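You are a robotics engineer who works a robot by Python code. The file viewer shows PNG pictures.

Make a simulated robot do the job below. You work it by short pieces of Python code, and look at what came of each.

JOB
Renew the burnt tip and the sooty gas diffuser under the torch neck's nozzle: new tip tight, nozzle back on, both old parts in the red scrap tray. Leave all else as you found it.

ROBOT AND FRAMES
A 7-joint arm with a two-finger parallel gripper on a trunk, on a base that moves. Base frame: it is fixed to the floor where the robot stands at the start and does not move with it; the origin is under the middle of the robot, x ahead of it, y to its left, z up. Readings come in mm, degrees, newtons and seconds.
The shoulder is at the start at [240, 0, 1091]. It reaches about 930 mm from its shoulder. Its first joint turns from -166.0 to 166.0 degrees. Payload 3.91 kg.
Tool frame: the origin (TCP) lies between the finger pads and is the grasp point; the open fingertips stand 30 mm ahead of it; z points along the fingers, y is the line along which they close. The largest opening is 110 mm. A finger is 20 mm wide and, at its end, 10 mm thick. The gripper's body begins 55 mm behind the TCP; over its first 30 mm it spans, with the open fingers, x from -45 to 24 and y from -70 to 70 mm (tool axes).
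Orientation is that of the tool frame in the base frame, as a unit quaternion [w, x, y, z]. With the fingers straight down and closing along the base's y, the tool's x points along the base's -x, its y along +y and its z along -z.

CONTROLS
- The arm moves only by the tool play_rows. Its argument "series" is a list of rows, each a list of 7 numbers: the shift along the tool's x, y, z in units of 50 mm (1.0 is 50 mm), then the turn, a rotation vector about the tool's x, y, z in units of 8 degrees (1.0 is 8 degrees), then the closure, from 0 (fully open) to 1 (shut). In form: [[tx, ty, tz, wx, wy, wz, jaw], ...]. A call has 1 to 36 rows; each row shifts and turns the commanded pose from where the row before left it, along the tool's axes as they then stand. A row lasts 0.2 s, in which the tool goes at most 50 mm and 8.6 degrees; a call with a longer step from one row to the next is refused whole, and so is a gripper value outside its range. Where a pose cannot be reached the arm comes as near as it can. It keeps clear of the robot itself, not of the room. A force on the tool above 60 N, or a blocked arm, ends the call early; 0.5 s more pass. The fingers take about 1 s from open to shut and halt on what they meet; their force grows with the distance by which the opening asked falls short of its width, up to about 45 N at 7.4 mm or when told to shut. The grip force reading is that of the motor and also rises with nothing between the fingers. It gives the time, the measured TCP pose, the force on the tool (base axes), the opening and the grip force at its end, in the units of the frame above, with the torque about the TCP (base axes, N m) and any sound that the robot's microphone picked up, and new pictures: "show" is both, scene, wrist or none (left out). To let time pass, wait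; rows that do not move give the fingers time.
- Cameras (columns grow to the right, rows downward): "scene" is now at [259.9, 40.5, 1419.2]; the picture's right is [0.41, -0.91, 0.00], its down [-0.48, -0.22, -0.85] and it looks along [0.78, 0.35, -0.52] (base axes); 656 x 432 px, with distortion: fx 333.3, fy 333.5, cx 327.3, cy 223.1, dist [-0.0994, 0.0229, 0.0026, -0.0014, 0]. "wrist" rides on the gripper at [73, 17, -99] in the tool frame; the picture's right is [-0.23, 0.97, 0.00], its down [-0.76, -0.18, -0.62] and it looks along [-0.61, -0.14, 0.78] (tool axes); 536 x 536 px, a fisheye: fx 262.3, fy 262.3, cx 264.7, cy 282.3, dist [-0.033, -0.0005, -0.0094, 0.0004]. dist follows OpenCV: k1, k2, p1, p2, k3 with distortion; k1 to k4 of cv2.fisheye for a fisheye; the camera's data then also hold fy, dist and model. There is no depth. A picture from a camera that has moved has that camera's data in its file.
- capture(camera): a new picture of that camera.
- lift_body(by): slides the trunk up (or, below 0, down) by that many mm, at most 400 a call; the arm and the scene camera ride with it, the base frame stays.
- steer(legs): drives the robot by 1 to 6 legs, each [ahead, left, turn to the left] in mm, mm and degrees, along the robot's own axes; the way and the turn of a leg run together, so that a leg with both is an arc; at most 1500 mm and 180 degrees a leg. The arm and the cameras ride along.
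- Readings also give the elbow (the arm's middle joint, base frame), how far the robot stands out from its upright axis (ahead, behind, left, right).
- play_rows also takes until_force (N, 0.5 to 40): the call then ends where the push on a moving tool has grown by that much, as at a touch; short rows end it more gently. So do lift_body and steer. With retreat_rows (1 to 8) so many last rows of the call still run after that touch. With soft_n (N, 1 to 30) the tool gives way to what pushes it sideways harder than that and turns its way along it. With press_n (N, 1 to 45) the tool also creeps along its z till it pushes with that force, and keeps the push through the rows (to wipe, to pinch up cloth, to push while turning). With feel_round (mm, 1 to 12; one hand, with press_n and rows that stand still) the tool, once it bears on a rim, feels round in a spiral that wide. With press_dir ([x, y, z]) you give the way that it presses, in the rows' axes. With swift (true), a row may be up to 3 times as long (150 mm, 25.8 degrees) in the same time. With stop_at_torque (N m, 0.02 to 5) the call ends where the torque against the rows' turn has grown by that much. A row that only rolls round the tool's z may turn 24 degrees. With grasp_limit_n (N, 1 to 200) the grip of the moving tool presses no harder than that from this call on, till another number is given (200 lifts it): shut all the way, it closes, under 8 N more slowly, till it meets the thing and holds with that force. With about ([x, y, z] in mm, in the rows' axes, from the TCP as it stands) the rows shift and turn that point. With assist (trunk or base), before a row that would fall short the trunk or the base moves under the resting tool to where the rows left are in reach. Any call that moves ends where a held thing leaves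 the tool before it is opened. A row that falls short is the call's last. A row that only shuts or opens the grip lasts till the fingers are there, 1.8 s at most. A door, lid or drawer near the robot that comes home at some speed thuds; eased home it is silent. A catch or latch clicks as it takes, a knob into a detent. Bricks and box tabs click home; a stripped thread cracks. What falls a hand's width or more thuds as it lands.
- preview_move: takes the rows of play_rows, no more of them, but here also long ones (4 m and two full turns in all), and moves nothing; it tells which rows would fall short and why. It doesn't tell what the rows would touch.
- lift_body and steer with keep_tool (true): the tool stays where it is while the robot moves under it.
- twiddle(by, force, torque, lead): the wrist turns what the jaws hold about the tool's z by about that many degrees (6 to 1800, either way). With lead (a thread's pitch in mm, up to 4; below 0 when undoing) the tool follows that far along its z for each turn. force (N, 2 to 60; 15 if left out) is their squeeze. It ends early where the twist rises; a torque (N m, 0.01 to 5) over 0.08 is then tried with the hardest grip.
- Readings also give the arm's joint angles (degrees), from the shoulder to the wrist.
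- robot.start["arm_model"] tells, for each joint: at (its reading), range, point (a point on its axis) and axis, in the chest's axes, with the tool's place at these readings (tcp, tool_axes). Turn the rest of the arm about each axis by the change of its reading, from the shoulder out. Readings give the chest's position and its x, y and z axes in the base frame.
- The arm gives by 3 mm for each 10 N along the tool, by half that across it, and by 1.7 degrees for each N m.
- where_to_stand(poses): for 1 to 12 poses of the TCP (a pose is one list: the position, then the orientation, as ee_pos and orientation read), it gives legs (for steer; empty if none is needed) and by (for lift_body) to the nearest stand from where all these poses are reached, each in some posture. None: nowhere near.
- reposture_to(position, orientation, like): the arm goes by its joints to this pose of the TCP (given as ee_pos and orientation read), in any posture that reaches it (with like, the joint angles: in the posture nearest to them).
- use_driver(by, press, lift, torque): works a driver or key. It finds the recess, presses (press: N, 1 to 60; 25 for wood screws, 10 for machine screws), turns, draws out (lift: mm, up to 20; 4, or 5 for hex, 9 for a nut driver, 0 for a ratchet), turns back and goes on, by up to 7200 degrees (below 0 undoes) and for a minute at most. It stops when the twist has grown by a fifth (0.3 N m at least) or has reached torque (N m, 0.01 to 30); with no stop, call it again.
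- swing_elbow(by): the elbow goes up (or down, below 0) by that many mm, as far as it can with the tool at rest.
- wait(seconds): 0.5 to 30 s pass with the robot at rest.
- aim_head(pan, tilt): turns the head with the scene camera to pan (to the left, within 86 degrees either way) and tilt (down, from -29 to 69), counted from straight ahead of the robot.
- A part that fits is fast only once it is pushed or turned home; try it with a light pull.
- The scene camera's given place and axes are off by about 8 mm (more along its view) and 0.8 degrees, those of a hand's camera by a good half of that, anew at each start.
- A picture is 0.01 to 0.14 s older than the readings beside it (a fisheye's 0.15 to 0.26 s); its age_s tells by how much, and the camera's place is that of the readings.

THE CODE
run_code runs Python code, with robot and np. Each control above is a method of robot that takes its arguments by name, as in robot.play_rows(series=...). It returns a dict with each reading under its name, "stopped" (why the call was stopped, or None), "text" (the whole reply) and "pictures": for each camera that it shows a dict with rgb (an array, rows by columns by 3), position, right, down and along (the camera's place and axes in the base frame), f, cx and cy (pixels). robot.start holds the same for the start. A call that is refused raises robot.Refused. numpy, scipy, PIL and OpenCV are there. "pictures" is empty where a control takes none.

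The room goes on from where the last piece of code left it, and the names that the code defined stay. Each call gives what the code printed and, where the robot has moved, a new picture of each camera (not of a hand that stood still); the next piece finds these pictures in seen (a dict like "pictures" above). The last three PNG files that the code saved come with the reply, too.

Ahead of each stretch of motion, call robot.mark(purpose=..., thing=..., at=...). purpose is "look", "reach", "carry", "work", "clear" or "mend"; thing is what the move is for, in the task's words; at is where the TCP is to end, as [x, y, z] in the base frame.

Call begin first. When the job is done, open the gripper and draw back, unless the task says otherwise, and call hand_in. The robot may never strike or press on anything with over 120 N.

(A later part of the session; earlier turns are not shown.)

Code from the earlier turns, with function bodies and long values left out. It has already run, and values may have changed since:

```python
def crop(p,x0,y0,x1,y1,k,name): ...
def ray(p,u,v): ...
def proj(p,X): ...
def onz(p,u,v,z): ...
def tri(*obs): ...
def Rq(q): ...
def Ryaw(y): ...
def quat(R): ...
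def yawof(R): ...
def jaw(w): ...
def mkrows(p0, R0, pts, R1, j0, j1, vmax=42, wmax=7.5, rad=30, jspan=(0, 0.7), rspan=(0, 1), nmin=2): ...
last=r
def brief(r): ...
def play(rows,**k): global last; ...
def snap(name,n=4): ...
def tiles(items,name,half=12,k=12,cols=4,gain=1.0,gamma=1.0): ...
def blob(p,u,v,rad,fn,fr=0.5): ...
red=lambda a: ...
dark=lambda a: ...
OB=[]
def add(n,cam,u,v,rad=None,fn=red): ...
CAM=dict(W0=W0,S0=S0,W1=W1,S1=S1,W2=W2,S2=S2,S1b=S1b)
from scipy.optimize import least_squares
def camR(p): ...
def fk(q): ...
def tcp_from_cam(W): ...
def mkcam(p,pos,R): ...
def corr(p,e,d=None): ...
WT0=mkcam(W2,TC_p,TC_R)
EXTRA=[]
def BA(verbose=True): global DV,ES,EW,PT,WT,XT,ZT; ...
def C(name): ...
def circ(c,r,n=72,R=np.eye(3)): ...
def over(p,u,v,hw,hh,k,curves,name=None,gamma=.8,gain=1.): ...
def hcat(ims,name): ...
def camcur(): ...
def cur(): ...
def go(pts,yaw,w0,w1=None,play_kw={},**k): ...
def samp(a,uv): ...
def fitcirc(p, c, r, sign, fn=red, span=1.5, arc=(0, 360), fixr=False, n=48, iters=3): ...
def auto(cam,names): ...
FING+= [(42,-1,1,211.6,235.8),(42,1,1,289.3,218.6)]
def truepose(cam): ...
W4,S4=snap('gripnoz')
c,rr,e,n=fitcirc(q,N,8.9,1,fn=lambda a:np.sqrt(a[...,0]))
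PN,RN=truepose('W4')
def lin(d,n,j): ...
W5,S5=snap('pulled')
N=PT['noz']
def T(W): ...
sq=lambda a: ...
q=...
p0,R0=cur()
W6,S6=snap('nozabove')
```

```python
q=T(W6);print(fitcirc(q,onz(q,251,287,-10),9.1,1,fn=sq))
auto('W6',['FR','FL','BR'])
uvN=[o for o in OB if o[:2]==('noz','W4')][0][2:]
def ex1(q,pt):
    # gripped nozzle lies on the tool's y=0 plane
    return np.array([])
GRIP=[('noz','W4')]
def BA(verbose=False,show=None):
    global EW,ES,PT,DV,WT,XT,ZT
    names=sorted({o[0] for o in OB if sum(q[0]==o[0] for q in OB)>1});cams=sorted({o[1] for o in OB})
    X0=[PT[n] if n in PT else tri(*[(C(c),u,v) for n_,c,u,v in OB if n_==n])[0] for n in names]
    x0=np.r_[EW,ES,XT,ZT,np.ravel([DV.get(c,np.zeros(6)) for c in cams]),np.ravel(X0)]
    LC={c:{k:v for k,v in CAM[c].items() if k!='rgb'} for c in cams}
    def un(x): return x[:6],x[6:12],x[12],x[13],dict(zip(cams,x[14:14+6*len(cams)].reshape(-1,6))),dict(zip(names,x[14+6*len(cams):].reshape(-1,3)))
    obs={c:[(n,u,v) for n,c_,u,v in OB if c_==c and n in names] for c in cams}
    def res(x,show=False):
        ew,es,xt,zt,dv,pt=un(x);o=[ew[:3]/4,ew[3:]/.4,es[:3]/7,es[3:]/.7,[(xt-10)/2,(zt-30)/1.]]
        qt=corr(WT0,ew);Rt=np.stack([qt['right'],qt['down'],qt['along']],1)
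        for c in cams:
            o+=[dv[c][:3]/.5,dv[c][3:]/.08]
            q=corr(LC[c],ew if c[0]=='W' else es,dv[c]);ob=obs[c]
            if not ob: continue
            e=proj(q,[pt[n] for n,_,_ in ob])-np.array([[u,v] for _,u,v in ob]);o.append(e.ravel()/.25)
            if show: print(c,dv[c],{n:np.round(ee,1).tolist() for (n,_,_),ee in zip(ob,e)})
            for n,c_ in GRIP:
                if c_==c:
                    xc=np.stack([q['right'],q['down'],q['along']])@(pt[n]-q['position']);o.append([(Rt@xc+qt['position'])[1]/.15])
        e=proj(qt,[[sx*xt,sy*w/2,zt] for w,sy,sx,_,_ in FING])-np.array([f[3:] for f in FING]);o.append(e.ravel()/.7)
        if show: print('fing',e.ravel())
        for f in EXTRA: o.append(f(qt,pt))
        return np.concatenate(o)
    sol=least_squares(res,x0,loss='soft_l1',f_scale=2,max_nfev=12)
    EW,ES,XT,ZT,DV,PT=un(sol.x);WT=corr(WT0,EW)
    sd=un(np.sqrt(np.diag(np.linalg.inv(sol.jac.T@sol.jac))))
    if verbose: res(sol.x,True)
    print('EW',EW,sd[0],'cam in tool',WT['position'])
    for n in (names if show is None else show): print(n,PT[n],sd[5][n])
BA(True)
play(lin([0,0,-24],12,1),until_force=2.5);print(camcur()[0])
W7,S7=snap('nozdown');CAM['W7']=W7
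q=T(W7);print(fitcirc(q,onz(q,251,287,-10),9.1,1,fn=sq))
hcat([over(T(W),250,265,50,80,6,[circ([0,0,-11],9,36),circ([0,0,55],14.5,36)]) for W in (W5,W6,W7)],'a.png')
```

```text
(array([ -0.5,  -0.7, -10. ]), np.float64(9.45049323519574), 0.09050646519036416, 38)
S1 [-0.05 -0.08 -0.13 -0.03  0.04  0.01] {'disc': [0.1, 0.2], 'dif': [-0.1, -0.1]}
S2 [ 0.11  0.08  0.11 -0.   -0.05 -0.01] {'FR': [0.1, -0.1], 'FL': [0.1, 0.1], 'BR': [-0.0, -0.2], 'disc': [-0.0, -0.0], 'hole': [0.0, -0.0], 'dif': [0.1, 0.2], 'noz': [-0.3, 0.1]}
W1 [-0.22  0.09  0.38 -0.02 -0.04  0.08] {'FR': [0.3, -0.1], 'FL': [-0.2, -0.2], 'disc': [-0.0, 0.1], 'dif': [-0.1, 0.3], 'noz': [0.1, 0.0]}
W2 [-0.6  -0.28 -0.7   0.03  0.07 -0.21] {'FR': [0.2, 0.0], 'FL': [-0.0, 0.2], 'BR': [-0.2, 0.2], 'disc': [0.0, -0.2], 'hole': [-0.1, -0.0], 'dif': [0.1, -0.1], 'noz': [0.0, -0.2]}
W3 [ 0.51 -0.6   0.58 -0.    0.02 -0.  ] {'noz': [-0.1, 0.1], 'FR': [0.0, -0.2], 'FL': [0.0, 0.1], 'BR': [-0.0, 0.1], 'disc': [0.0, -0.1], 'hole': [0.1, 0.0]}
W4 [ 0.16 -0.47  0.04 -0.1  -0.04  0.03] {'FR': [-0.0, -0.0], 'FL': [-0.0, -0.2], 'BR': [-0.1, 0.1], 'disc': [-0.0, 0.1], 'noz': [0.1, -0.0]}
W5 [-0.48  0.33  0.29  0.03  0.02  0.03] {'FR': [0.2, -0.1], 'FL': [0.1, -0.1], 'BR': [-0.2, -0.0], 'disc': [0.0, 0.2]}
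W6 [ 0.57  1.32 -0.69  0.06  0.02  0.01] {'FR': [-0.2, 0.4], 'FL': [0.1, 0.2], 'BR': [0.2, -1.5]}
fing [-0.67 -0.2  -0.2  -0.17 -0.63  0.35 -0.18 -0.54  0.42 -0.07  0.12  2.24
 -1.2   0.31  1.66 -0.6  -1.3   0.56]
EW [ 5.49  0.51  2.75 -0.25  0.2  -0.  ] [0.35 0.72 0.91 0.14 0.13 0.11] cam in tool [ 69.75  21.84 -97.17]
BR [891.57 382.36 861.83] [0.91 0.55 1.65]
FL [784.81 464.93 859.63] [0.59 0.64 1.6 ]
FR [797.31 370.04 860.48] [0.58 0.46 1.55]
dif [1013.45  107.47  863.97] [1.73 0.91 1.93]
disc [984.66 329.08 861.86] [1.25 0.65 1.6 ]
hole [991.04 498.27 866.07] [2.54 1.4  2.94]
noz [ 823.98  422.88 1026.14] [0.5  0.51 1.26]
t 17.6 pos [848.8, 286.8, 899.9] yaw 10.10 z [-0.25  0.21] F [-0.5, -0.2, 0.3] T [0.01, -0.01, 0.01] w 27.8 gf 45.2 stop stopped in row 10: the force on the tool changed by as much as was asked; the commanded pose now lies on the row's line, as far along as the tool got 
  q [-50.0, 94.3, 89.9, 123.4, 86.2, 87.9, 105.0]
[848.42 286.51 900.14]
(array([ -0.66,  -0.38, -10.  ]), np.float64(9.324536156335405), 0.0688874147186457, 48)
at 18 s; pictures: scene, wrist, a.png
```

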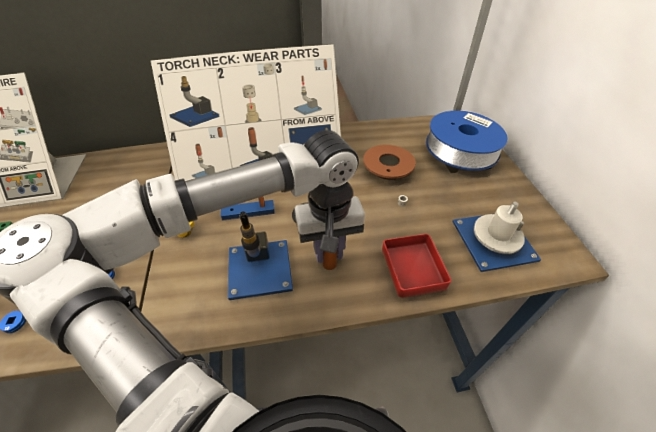

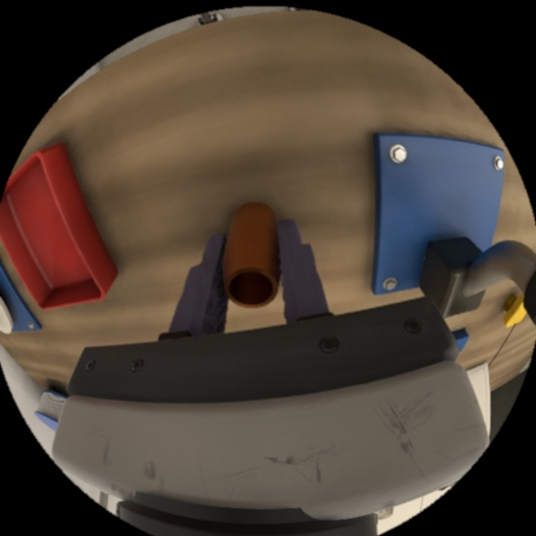

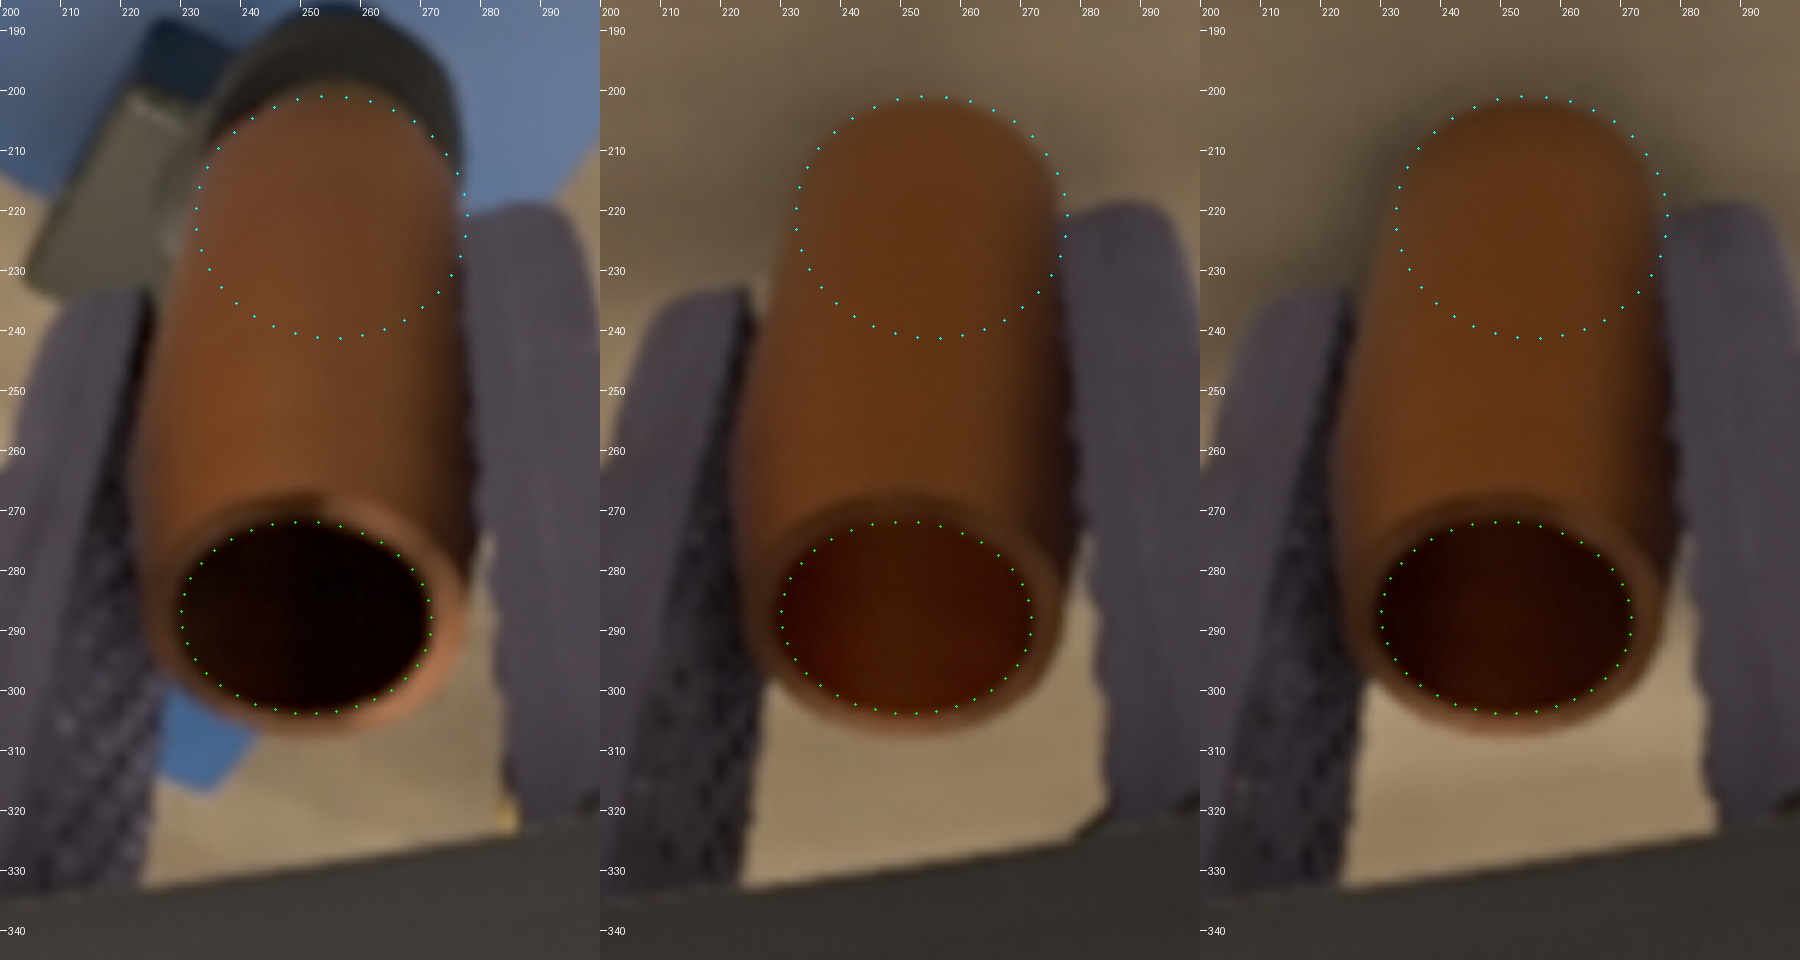

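```python
N=PT['noz'];AX=N[:2].copy()
def A(z): return np.r_[AX,z]
cs=[circ(A(1023),4,18),circ(A(996),5,18),circ(A(994),10,36),circ(A(977),10,36),circ(A(970),12,36),circ(A(959.5),15,36)]
hcat([over(C('S6'),247,232,18,30,16,cs,gamma=.6),over(C('S6'),247,232,18,30,16,[],gamma=.6)],'a.png')
it=auto('W7',['FR','FL','BR'])+auto('W6',['FR','FL','BR'])
tiles(it,'b.png',half=14,k=10,cols=3)
```

```text
at 18 s; pictures: a.png, b.png
```

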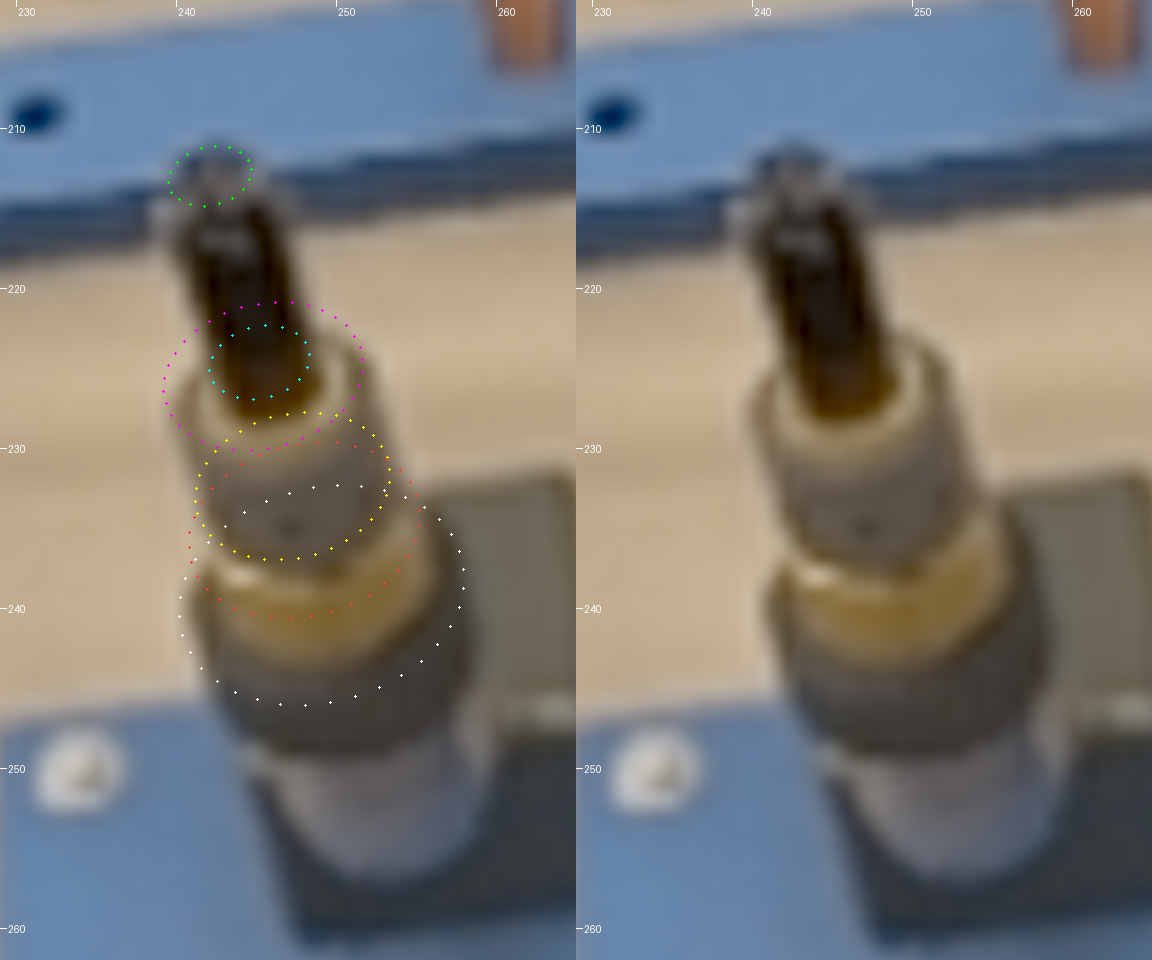

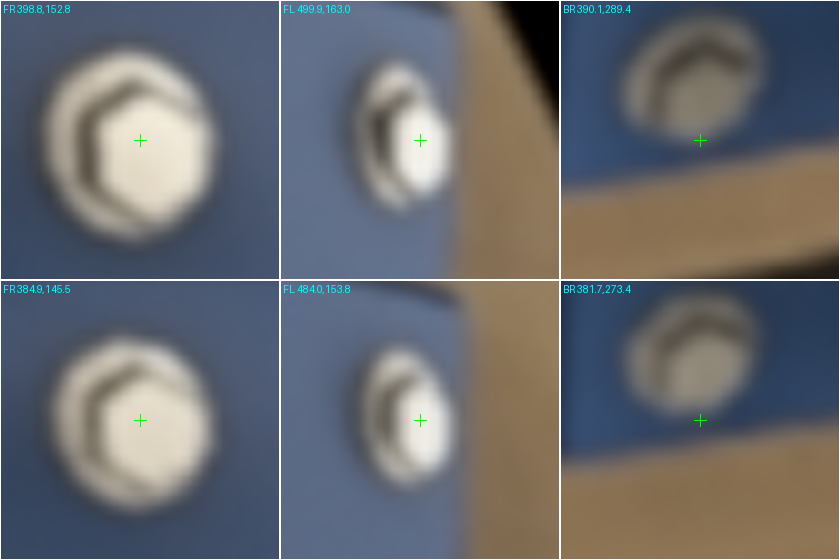

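```python
def washer(cam,n,uv=None):
    q=C(cam);P=PT[n].copy()
    if uv is not None: P=onz(q,*uv,P[2])
    d=q['position']-P;a=np.degrees(np.arctan2(d[1],d[0]));ob=np.hypot(d[0],d[1])/d[2]
    half=180 if ob<.3 else 125
    c,rr,e,k=fitcirc(q,P,6,-1,span=2.5,arc=(a-half,a+half),n=36)
    add(n,cam,*proj(q,c)[0]);return c,rr,e,k
for n in('FR','FL','BR'): PT[n][2]=857
for n,c_,u,v in list(OB):
    if n in('FR','FL','BR'):
        if (n,c_)==('BR','W7'):u,v=389.3,283.3
        if (n,c_)==('BR','W6'):u,v=380.8,267
        if n=='FL' and c_ in('W6','W7'): u-=2;v-=.4
        print(n,c_,washer(c_,n,(u,v)))
BA(True)
```

```text
FR W2 (array([797.8 , 369.73, 857.  ]), np.float64(5.886841038107955), 0.13409028845906318, 36)
FL W2 (array([784.57, 465.18, 857.  ]), np.float64(5.868711981537952), 0.10281162779584203, 36)
BR W2 (array([893.11, 382.76, 857.  ]), np.float64(5.768147881914752), 0.11065506495242042, 36)
FR W1 (array([799.14, 371.21, 857.  ]), np.float64(5.856894341252158), 0.14538220108014338, 36)
FL W1 (array([785.91, 466.34, 857.  ]), np.float64(5.7599293953343915), 0.22737133276078378, 34)
FR S2 (array([799.21, 370.4 , 857.  ]), np.float64(5.640587023793866), 0.24238920448714765, 36)
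FL S2 (array([785.92, 465.49, 857.  ]), np.float64(5.579724513080032), 0.18212420036270172, 36)
BR S2 (array([893.78, 383.03, 857.  ]), np.float64(5.5750946072196665), 0.18474418336542858, 36)
FR W3 (array([797.84, 370.12, 857.  ]), np.float64(5.836730165612484), 0.07204431117222589, 36)
FL W3 (array([785.07, 465.72, 857.  ]), np.float64(5.803611450368519), 0.10802593508320964, 36)
BR W3 (array([893.77, 382.63, 857.  ]), np.float64(5.916465950337242), 0.11658858264639087, 36)
FR W4 (array([797.83, 370.17, 857.  ]), np.float64(5.8002598897182525), 0.06585886367821975, 36)
FL W4 (array([785.1 , 465.65, 857.  ]), np.float64(5.722143345783577), 0.09349320433123419, 36)
BR W4 (array([893.8 , 382.72, 857.  ]), np.float64(5.879178165676415), 0.15461865699527097, 36)
FR W5 (array([797.97, 369.86, 857.  ]), np.float64(5.880254773970506), 0.0820526436376261, 36)
FL W5 (array([784.92, 465.4 , 857.  ]), np.float64(5.751708404679706), 0.07314285157139826, 36)
BR W5 (array([893.76, 382.5 , 857.  ]), np.float64(5.879521428559498), 0.16630052392497213, 36)
FR W7 (array([798.04, 371.85, 857.  ]), np.float64(5.662452801035548), 0.25510975151090676, 36)
FL W7 (array([785.27, 468.02, 857.  ]), np.float64(5.79679285824176), 0.3923885713730467, 36)
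BR W7 (array([894.43, 384.37, 857.  ]), np.float64(5.895810472944319), 0.14581396544175226, 36)
FR W6 (array([797.83, 371.43, 857.  ]), np.float64(5.572245181506104), 0.067458975464562, 36)
FL W6 (array([785.09, 465.48, 857.  ]), np.float64(5.59180716331352), 0.07425044027257933, 36)
BR W6 (array([891.68, 383.34, 857.  ]), np.float64(5.507845690132304), 0.4187144553542808, 34)
S1 [-0.04 -0.06 -0.09 -0.02  0.03  0.  ] {'disc': [0.1, 0.2], 'dif': [-0.0, -0.1]}
S2 [ 0.08  0.06  0.08 -0.   -0.04 -0.01] {'disc': [-0.1, -0.0], 'hole': [0.0, 0.0], 'dif': [0.0, 0.1], 'noz': [-0.2, 0.0], 'FR': [0.1, 0.1], 'FL': [0.1, -0.1], 'BR': [0.1, -0.2]}
W1 [-0.25 -0.11  0.12 -0.03  0.02  0.03] {'disc': [-0.0, -0.0], 'dif': [-0.1, 0.2], 'noz': [-0.0, 0.1], 'FR': [0.1, -0.2], 'FL': [0.0, -0.1]}
W2 [-0.57 -0.22 -0.98  0.05  0.04 -0.2 ] {'disc': [0.0, -0.2], 'hole': [-0.1, -0.0], 'dif': [0.1, -0.1], 'noz': [0.0, -0.3], 'FR': [0.2, 0.1], 'FL': [-0.0, 0.3], 'BR': [-0.2, 0.1]}
W3 [ 0.61 -0.29  0.35 -0.    0.03  0.02] {'noz': [-0.1, 0.1], 'disc': [0.0, -0.1], 'hole': [0.1, 0.0], 'FR': [-0.1, 0.0], 'FL': [-0.0, -0.1], 'BR': [0.1, -0.0]}
W4 [ 0.24 -0.2  -0.14 -0.08 -0.03  0.04] {'disc': [0.0, 0.1], 'noz': [0.2, -0.0], 'FR': [-0.2, -0.0], 'FL': [-0.0, -0.1], 'BR': [0.0, -0.1]}
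W5 [-0.37  0.63  0.06  0.06  0.02  0.04] {'disc': [-0.0, 0.2], 'FR': [0.1, -0.1], 'FL': [-0.0, 0.0], 'BR': [0.1, -0.1]}
W6 [ 0.24  0.25  1.51  0.06 -0.06  0.01] {'FR': [-0.0, -0.1], 'FL': [0.1, -0.0], 'BR': [0.1, 0.3]}
W7 [ 0.05  0.03 -0.55 -0.03  0.03  0.01] {'FR': [0.1, 0.2], 'FL': [-0.0, -0.1], 'BR': [-0.1, -0.2]}
fing [-0.86 -0.25 -0.42 -0.24 -0.5   0.36 -0.13 -0.61  0.35 -0.12  0.01  2.16
 -1.08  0.28  1.63 -0.66 -1.2   0.52]
EW [ 5.04  0.38  2.93 -0.31  0.37  0.01] [0.32 0.7  0.91 0.13 0.11 0.1 ] cam in tool [ 69.84  21.4  -96.94]
BR [893.13 383.52 857.73] [0.76 0.45 1.43]
FL [784.88 465.72 858.26] [0.53 0.59 1.48]
FR [797.82 370.75 858.26] [0.49 0.38 1.42]
dif [1014.82  107.89  861.88] [1.58 0.82 1.85]
disc [985.29 330.02 860.64] [1.13 0.54 1.56]
hole [991.42 499.52 865.24] [2.5  1.37 2.92]
noz [ 824.02  423.04 1025.97] [0.51 0.52 1.25]
at 18 s; pictures: none, as the robot has not moved
```

```python
N=PT['noz'];AX=N[:2].copy()
PNOZ,RNOZ=truepose('W7');print(PNOZ)
robot.mark(purpose='clear',thing="torch neck's nozzle",at=[848.5,286.5,900])
play([[0,0,0,0,0,0,jaw(44)]]*2)
robot.mark(purpose='reach',thing='burnt tip',at=[824,423,1042])
p0,_=cur()
go([[p0[0],p0[1],1075],[*AX,1095],[*AX,1042]],53,44,28,rad=[90,30],rspan=(0.25,0.85),jspan=(0.5,1),vmax=38)
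W8,S8=snap('tiphover');CAM['W8']=W8;CAM['S8']=S8
def loc(cam,names=('FR','FL','BR'),extra=('disc',)):
    for n in names:
        c,rr,e,k=washer(cam,n);print(n,c-PT[n],'%.2f %.2f %d'%(rr,e,k))
    auto(cam,extra)
loc('W8');BA(show=['noz']);print(truepose('W8')[0])
cs=[circ(A(1022),4,18),circ(A(993),5,18),circ(A(992),10,36),circ(A(974),10,36),circ(A(960),12,36),circ(A(960),15,36)]
hcat([over(C('W8'),256,225,32,52,10,cs,gamma=.6),over(C('W8'),256,225,32,52,10,[],gamma=.6)],'a.png')
```

```text
[848.42 286.5  899.55]
t 18.6 pos [848.8, 286.8, 899.8] yaw 10.10 z [-0.25  0.21] F [0.5, -0.6, 0.0] T [0.0, 0.02, 0.01] w 43.7 gf 0.2 stop None 
  q [-50.0, 94.3, 89.9, 123.4, 86.2, 87.9, 105.0]
t 21.6 pos [826.2, 424.5, 1042.5] yaw 53.13 z [ 0.46 -0.15] F [-0.3, 0.5, 0.4] T [-0.03, -0.01, 0.01] w 27.4 gf 0.2 stop None 
  q [-70.9, 103.5, 72.4, 119.5, 69.6, 97.7, 83.2]
  n 13 cam-tcp [ 824.98  423.29 1041.96] yaw 53.03 [ 0.34 -0.1 ] err [ 0.96  0.25 -0.04]
FR [0.3  0.84 0.  ] 5.78 0.11 36
FL [0.34 0.81 0.  ] 5.81 0.12 36
BR [0.2  0.72 0.  ] 5.83 0.10 36
EW [ 5.06  0.42  2.92 -0.29  0.37  0.01] [0.32 0.7  0.91 0.13 0.11 0.1 ] cam in tool [ 69.81  21.41 -96.97]
noz [ 824.07  423.13 1025.96] [0.5  0.5  1.25]
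[ 824.81  422.89 1041.9 ]
at 22 s; pictures: scene, wrist, a.png
```

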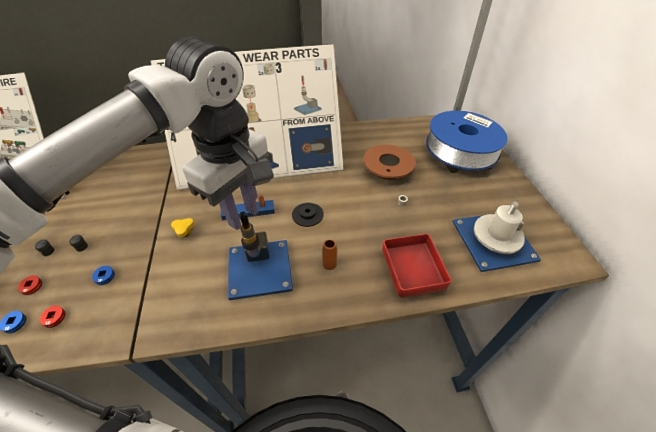

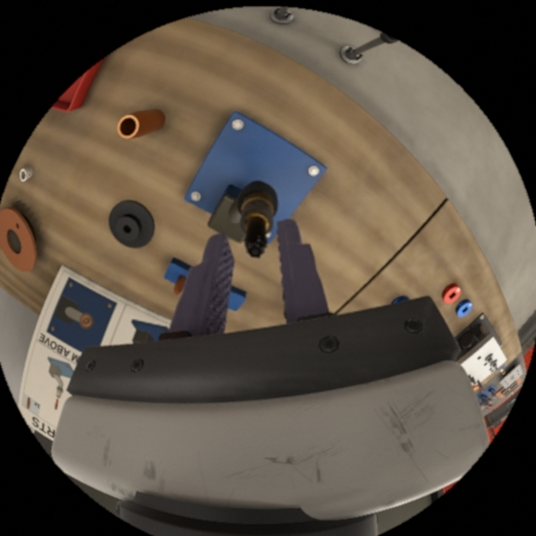

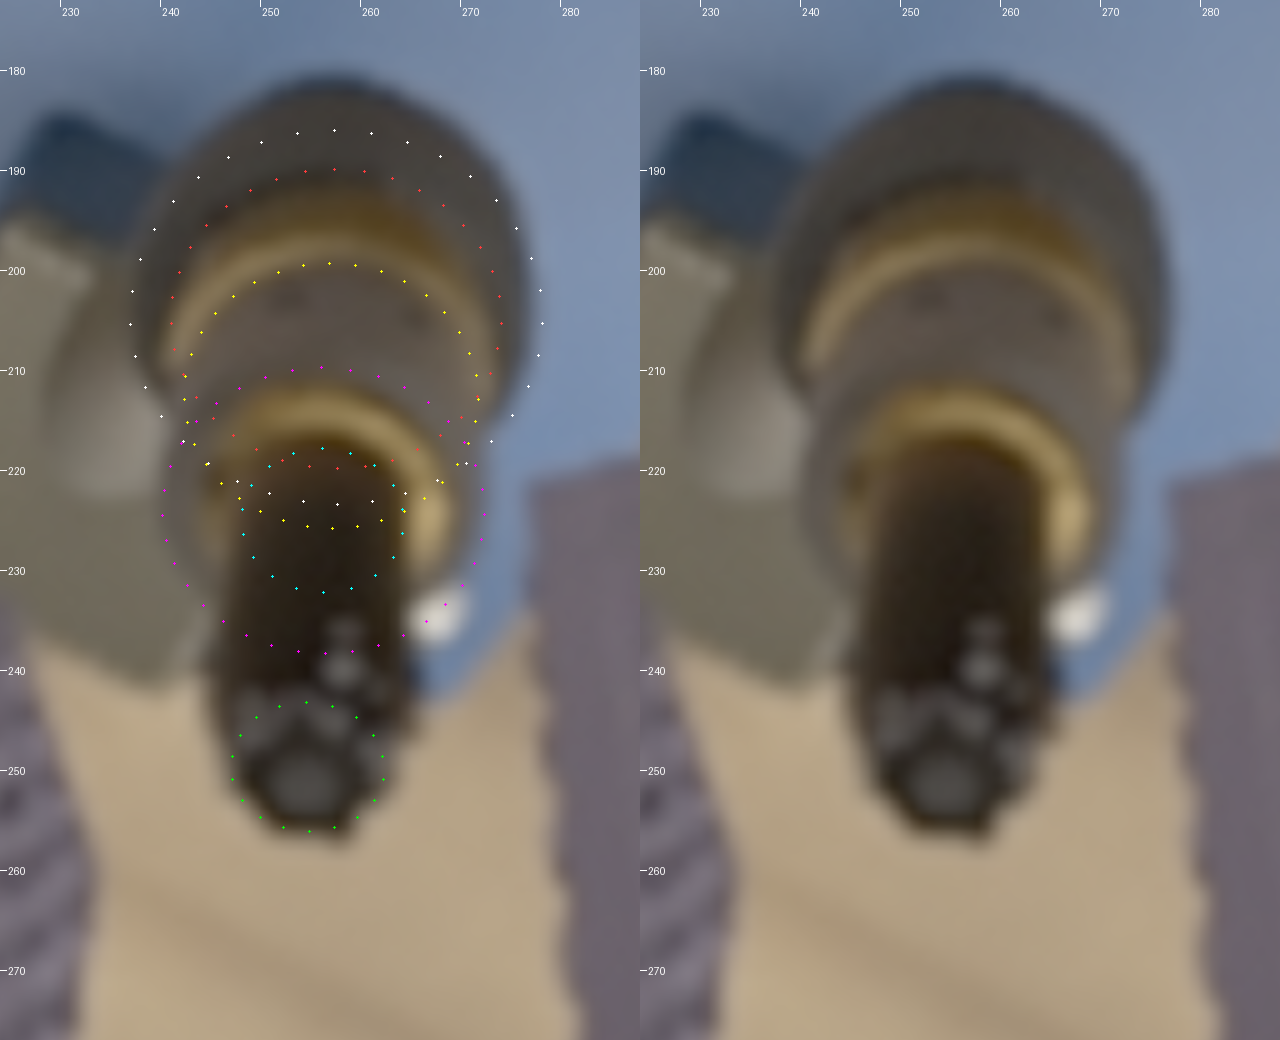

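```python
N=PT['noz'];AX=N[:2].copy()
def gof(cam,pts,yaw,w0,w1=None,play_kw={},post=[],**k):
    # like go, but from the picture-refined pose of view cam
    p0,R0=truepose(cam);R1=Ryaw(yaw) if np.isscalar(yaw) else (R0 if yaw is None else yaw)
    rows=mkrows(p0,R0,pts,R1,jaw(w0),jaw(w0 if w1 is None else w1),**k)+post
    pv=robot.preview_move(series=rows)['text']
    if 'every row is in reach' not in pv: raise Exception(pv)
    r=play(rows,**play_kw);p,R=camcur();print('  n',len(rows),'cam-tcp',p,'yaw %.2f'%yawof(R),np.degrees(R[:2,2]),'err',p-np.array(pts[-1]));return r
robot.mark(purpose='reach',thing='burnt tip',at=[*map(float,AX),1026.5])
gof('W8',[A(1026.5)],53,18,vmax=10)
W9,S9=snap('tiparound');CAM['W9']=W9
loc('W9');BA(show=['noz']);p,R=truepose('W9');print(p,R.T@(np.r_[PT['noz'][:2],1005]-p))
```

```text
t 22.7 pos [823.7, 423.7, 1026.4] yaw 53.08 z [0. 0.] F [0.1, -0.3, 0.2] T [-0.03, 0.01, 0.02] w 17.4 gf 0.1 stop None 
  q [-70.9, 102.5, 74.3, 120.5, 71.0, 96.8, 82.9]
  n 2 cam-tcp [ 824.7   421.93 1027.48] yaw 52.99 [-0.13 -0.11] err [ 0.63 -1.21  0.98]
FR [ 0.88 -0.87  0.  ] 5.83 0.09 36
FL [ 1.11 -0.26  0.  ] 5.87 0.13 36
BR [ 1.66 -1.04  0.  ] 5.94 0.13 36
EW [ 5.01  0.41  2.97 -0.29  0.38  0.04] [0.32 0.7  0.91 0.13 0.11 0.1 ] cam in tool [ 69.8   21.36 -96.94]
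noz [ 824.17  423.03 1026.09] [0.5  0.5  1.25]
[ 824.09  422.49 1026.79] [-0.54  0.22 21.79]
at 23 s; pictures: scene, wrist
```

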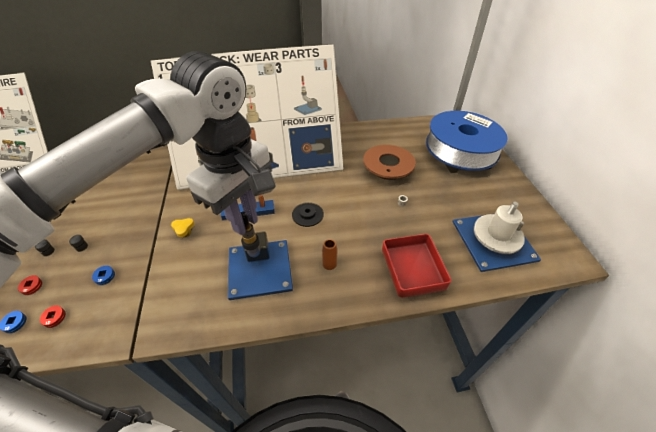

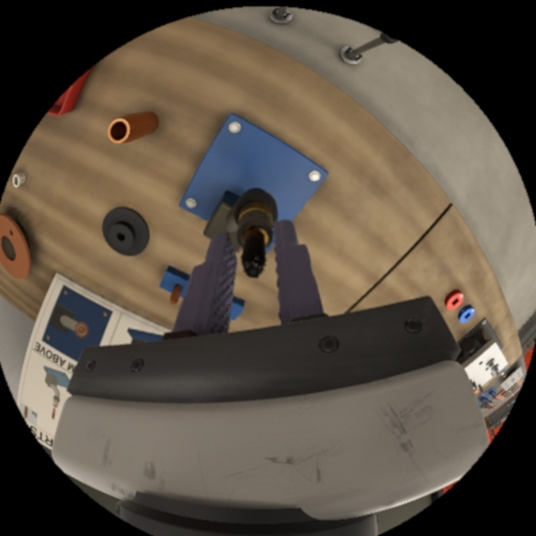

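```python
robot.mark(purpose='work',thing='burnt tip',at=[824.1,423,1027])
last=robot.twiddle(by=-180,force=45,torque=0.6,lead=-1.25);print(last['text'])
W10,S10=snap('tw1');CAM['W10']=W10
p,R=camcur();print(p,yawof(R))
hcat([over(T(W),255,245,32,52,10,[],gamma=.5) for W in (W9,W10)],'a.png')
```

```text
clock: 32.0
ee_pos: [823.2, 423.7, 1029.9]
orientation: [0.002, 0.835, -0.551, 0.003]
wrist_force: [-0.3, -0.4, 0.1]
mean force: [-0.33, 0.15, -3.87]
torque: [0.03, -0.01, 0.02]
grip_width: 18.3
gripper_force: 0.0
joint angles: [-72.8, 108.9, 77.1, 120.6, 67.1, 90.6, 25.2]
elbow: [534.4, 640.0, 1213.3]
trunk travel left (down, up): [-605.0, 77.0]
robot x, y, heading: [211.7, 272.1, 8.4]
stands out: [689.0, 340.0, 387.0, 340.0]
chest position: [348.5, 296.5, 1090.3]
chest axes: [[0.9893, 0.1462, 0.0002], [-0.1462, 0.9893, 0.0], [-0.0002, -0.0001, 1.0]]
head pan, tilt: [-10.1, 47.9]
fingers rolled: -180.0
strokes: 2
[ 824.24  422.54 1030.  ] 112.96314432013729
at 32 s; pictures: scene, wrist, a.png
```

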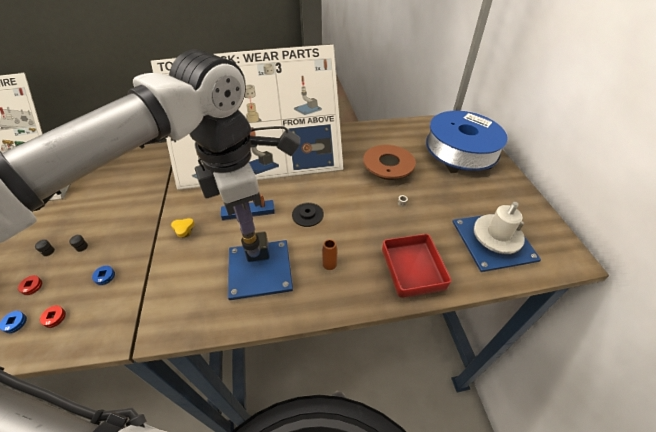

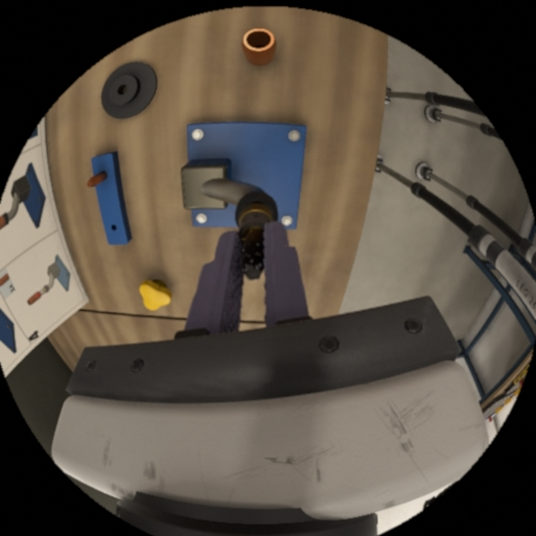

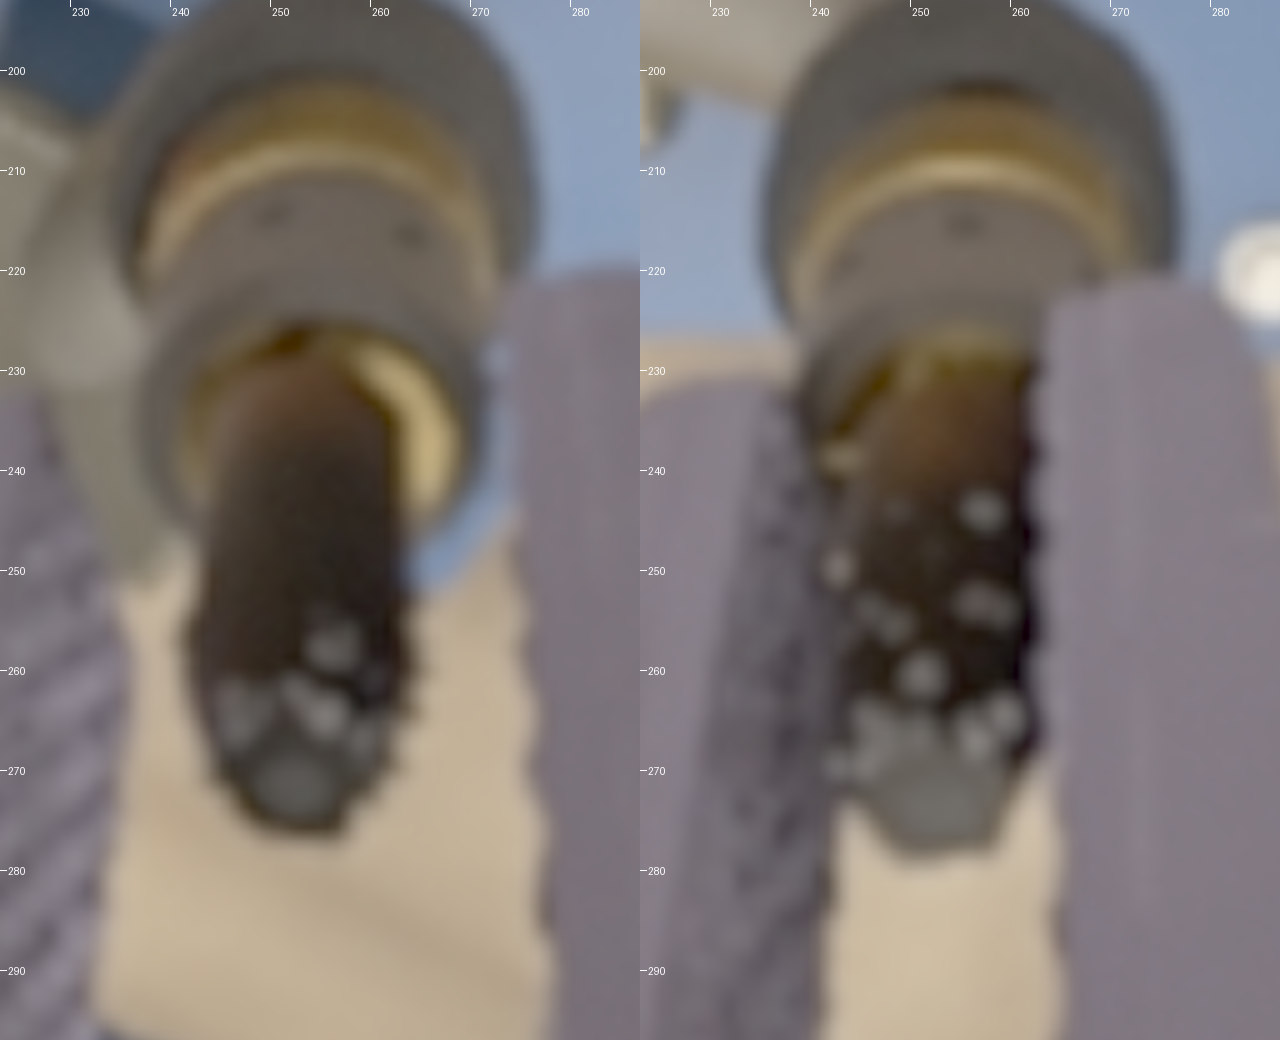

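```python
loc('W10',extra=('disc','hole'))
q=C('W10');PT['BL']=onz(q,201,218,858);print(washer('W10','BL'));print(washer('S2','BL'))
add('burnt','W8',254.5,251.6);add('burnt','W9',252.4,272.0);
# standing nozzle's mouth
for cam,u,v in(('W8',128,126),('W9',119,130),('W10',259,39),('S8',329.5,243.5)):
    q=C(cam);c,rr,e,n=fitcirc(q,onz(q,u,v,911),8.8,1,fn=sq,span=2.5);print(cam,c,rr,e,n);add('noz2',cam,*proj(q,c)[0])
q=T(W7);c,rr,e,n=fitcirc(q,onz(q,251,287,-11),9.1,1,fn=sq);add('noz2','W7',*proj(q,c)[0]);GRIP.append(('noz2','W7'))
BA(True)
AX=PT['noz'][:2].copy()
for c in('W9','W10'):
    p,R=truepose(c);print(c,p,R.T@(A(1005)-p),np.degrees(R[:2,2]))
cs=[circ(A(1023),2,12),circ(A(992),7.5,36),circ(A(991),10,36),circ(A(974),10,36),circ(A(950),14.5,36)]
hcat([over(C(c),255,237,32,50,10,cs,gamma=.5) for c in('W8','W9','W10')],'a.png')
over(C('W10'),105,195,30,50,10,[],'b.png')
```

```text
FR [-0.8   1.56  0.  ] 5.83 0.20 36
FL [-0.47  2.74  0.  ] 5.89 0.15 36
BR [0.07 1.64 0.  ] 5.90 0.10 36
(array([880.7 , 481.32, 858.  ]), np.float64(5.959523672794772), 0.12318114740297849, 36)
(array([880.43, 478.43, 858.  ]), np.float64(5.3937111523158965), 0.16135424730634887, 36)
W8 [847.58 286.56 911.  ] 8.269982513458801 0.09976341902868581 48
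W9 [847.76 286.07 911.  ] 8.35115067742206 0.10381695714502219 48
W10 [846.96 286.67 911.  ] 8.721037376102343 0.18261099685867785 48
S8 [848.   286.37 911.  ] 8.46540595153294 0.24543012827017252 48
S1 [-0.   -0.06 -0.07 -0.02  0.02  0.  ] {'disc': [0.1, 0.1], 'dif': [-0.1, -0.1]}
S2 [ 0.07  0.07  0.08  0.   -0.03 -0.01] {'disc': [0.0, -0.0], 'hole': [-0.0, 0.1], 'dif': [0.1, 0.1], 'noz': [-0.1, 0.1], 'FR': [0.0, 0.0], 'FL': [0.0, -0.1], 'BR': [0.1, -0.2], 'BL': [-0.1, -0.0]}
S8 [-0.02  0.01 -0.02  0.    0.01  0.  ] {'noz2': [-0.0, 0.0]}
W1 [-0.22 -0.21  0.08 -0.05  0.03  0.  ] {'disc': [-0.2, -0.1], 'dif': [-0.0, 0.2], 'noz': [-0.1, 0.1], 'FR': [0.1, -0.2], 'FL': [0.1, -0.1]}
W10 [ 0.24 -0.62 -2.06 -0.09  0.02  0.05] {'FR': [-0.2, -0.0], 'FL': [0.1, -0.2], 'BR': [-0.1, -0.0], 'disc': [0.4, -0.1], 'hole': [0.1, 0.2], 'BL': [0.0, -0.0], 'noz2': [-0.2, 0.1]}
W2 [-0.56 -0.28 -0.54  0.07 -0.   -0.25] {'disc': [0.0, -0.2], 'hole': [-0.3, 0.2], 'dif': [0.1, -0.1], 'noz': [0.0, -0.3], 'FR': [0.2, 0.1], 'FL': [-0.0, 0.3], 'BR': [-0.1, 0.1]}
W3 [ 0.75 -0.12  0.6  -0.01  0.02 -0.02] {'noz': [-0.1, 0.1], 'disc': [-0.0, 0.0], 'hole': [-0.0, -0.1], 'FR': [-0.1, -0.0], 'FL': [0.1, 0.0], 'BR': [0.1, -0.0]}
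W4 [ 0.35 -0.11  0.14 -0.07 -0.05  0.02] {'disc': [-0.1, 0.2], 'noz': [0.3, -0.0], 'FR': [-0.2, -0.1], 'FL': [0.1, -0.0], 'BR': [0.0, -0.1]}
W5 [-0.29  0.7   0.3   0.07  0.    0.02] {'disc': [-0.1, 0.2], 'FR': [0.1, -0.1], 'FL': [0.0, 0.1], 'BR': [0.1, -0.1]}
W6 [ 0.27  0.4   1.67  0.07 -0.07 -0.  ] {'FR': [-0.0, -0.1], 'FL': [0.0, 0.0], 'BR': [0.1, 0.3]}
W7 [ 0.07  0.28 -0.45 -0.02  0.02 -0.  ] {'FR': [0.1, 0.1], 'FL': [-0.1, -0.1], 'BR': [-0.1, -0.1], 'noz2': [-0.0, -0.0]}
W8 [-0.07 -0.53  0.42 -0.04 -0.    0.02] {'FR': [0.0, -0.1], 'FL': [0.0, 0.0], 'BR': [-0.0, -0.0], 'disc': [0.2, 0.2], 'burnt': [-0.0, -0.0], 'noz2': [-0.2, -0.2]}
W9 [-0.55  0.53 -0.53  0.04  0.05  0.07] {'FR': [-0.0, 0.1], 'FL': [-0.1, -0.1], 'BR': [0.2, -0.1], 'disc': [0.1, 0.2], 'burnt': [0.0, 0.0], 'noz2': [0.0, -0.1]}
fing [-0.74 -0.16 -0.25 -0.08 -0.72  0.36 -0.34 -0.55  0.44 -0.06  0.13  2.29
 -1.18  0.3   1.7  -0.59 -1.26  0.55]
EW [ 4.83  0.32  2.67 -0.31  0.44  0.07] [0.27 0.67 0.88 0.1  0.1  0.09] cam in tool [ 70.09  21.24 -97.11]
BL [880.04 478.65 858.79] [0.72 0.79 1.77]
BR [892.8  383.59 858.54] [0.57 0.38 1.32]
FL [784.82 465.94 858.9 ] [0.42 0.48 1.37]
FR [797.63 370.9  858.96] [0.38 0.32 1.3 ]
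burnt [ 819.75  419.52 1032.75] [2.37 1.76 4.41]
dif [1014.32  107.95  862.15] [1.49 0.8  1.77]
disc [985.58 329.94 860.47] [0.96 0.49 1.51]
hole [995.04 501.18 861.68] [1.52 1.03 2.05]
noz [ 824.05  422.92 1026.46] [0.47 0.46 1.22]
noz2 [847.06 286.53 912.13] [0.44 0.33 1.21]
W9 [ 824.    422.59 1026.92] [-0.36  0.12 21.92] [-0.18 -0.07]
W10 [ 824.38  421.75 1027.82] [-1.39 -0.19 22.81] [ 0.11 -0.46]
at 32 s; pictures: a.png, b.png
```

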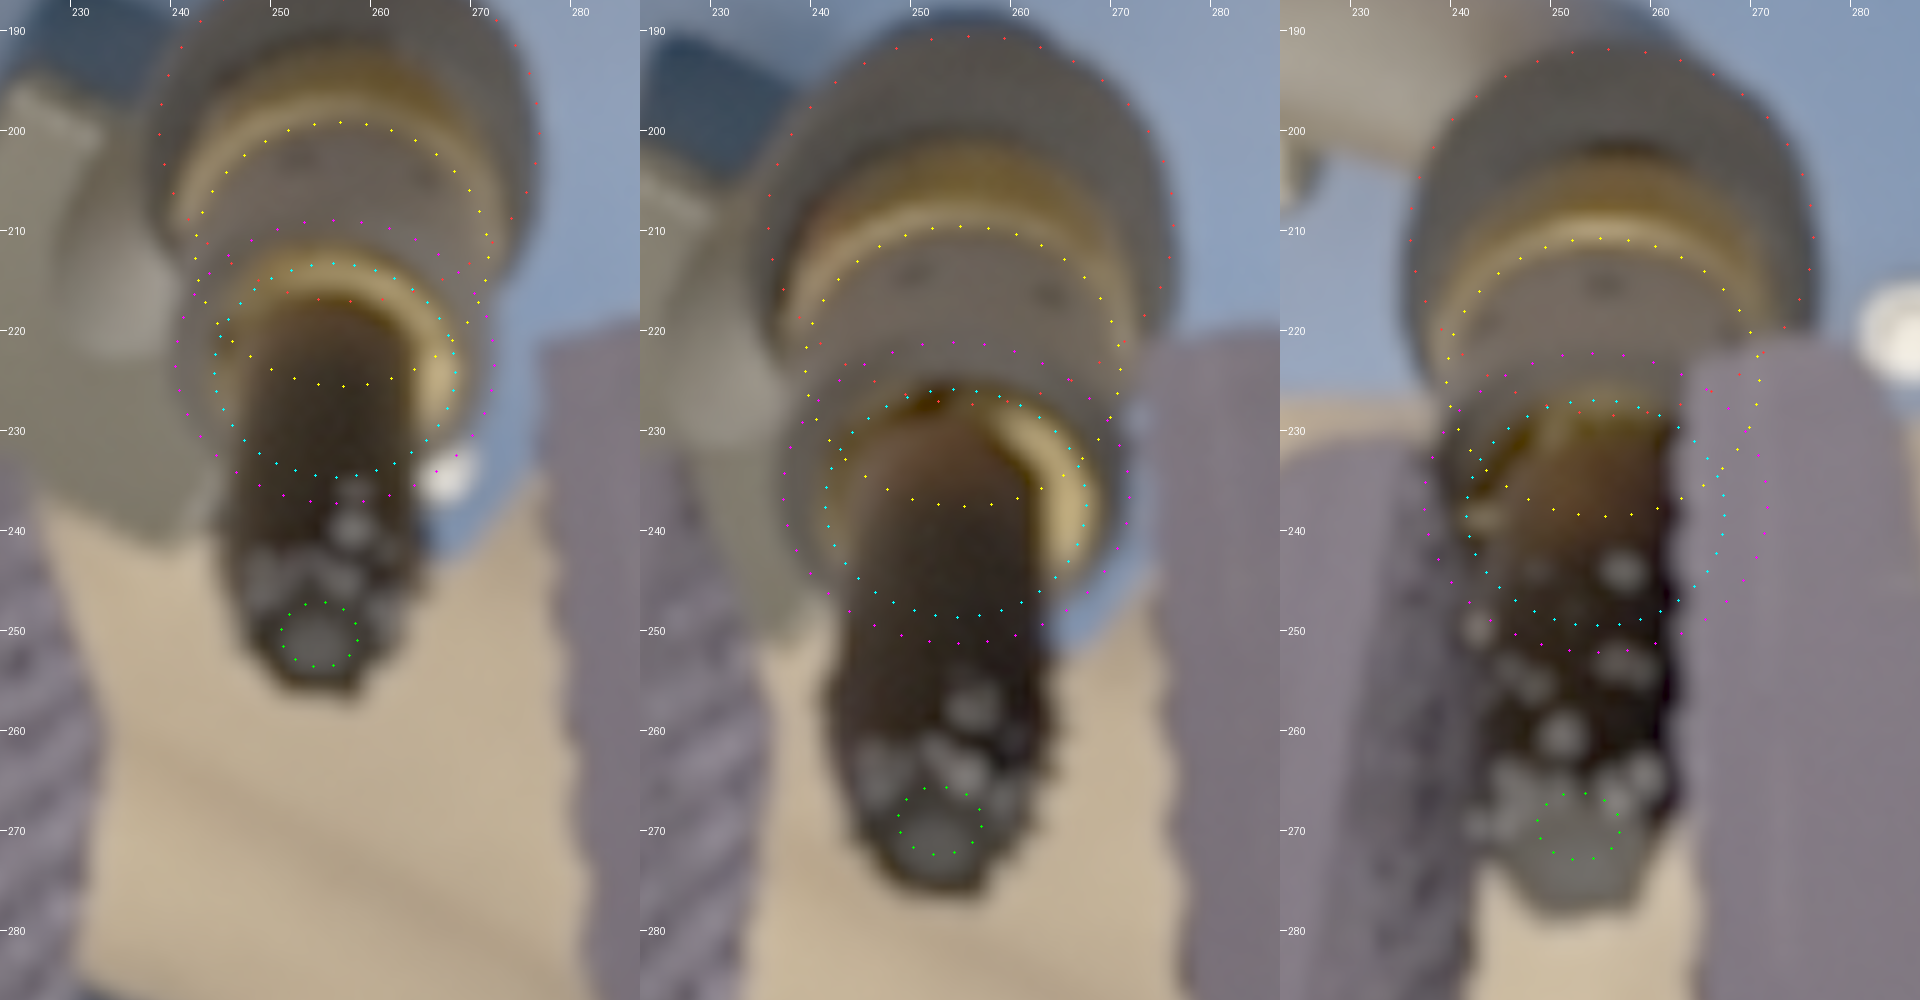

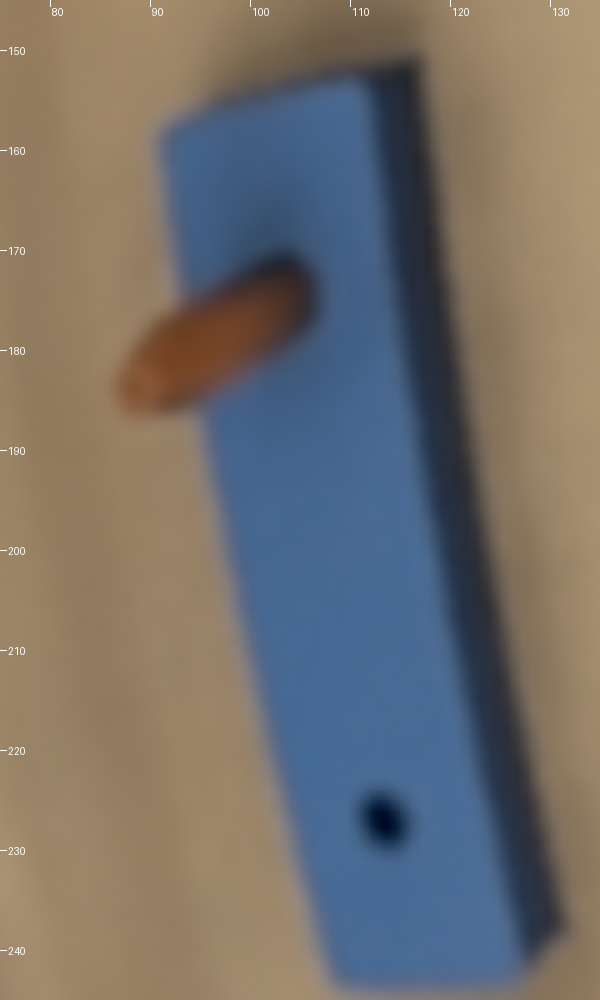

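```python
OB[:]=[o for o in OB if o[0]!='burnt']
CAM['W10']=dict(W10);CAM['W10']['position']=W10['position']+[0,0,-2.4]
robot.mark(purpose='work',thing='burnt tip',at=[824.1,423,1036])
last=robot.twiddle(by=-1800,force=25,lead=-1.25);print(last['text'])
W11,S11=snap('tw2');CAM['W11']=W11
p,R=camcur();print(p,yawof(R))
hcat([over(T(W),255,245,32,52,10,[],gamma=.5) for W in (W10,W11)],'a.png')
```

```text
clock: 95.1
ee_pos: [825.6, 423.5, 1034.0]
orientation: [-0.001, 0.954, -0.301, 0.002]
wrist_force: [-0.8, 0.6, -0.2]
mean force: [-0.6, -0.08, -3.23]
torque: [-0.02, -0.02, 0.02]
grip_width: 18.4
gripper_force: 0.0
joint angles: [-71.6, 105.1, 74.4, 120.4, 69.2, 95.1, -8.3]
elbow: [541.3, 642.6, 1192.9]
trunk travel left (down, up): [-605.0, 77.0]
robot x, y, heading: [211.7, 272.1, 8.4]
stands out: [692.0, 340.0, 389.0, 340.0]
chest position: [348.7, 296.6, 1090.1]
chest axes: [[0.9893, 0.1462, -0.0001], [-0.1462, 0.9893, 0.0], [0.0001, 0.0, 1.0]]
head pan, tilt: [-10.1, 47.9]
fingers rolled: -1050.0
strokes: 12
[ 824.64  421.44 1034.2 ] 144.8372215019793
at 95 s; pictures: scene, wrist, a.png
```

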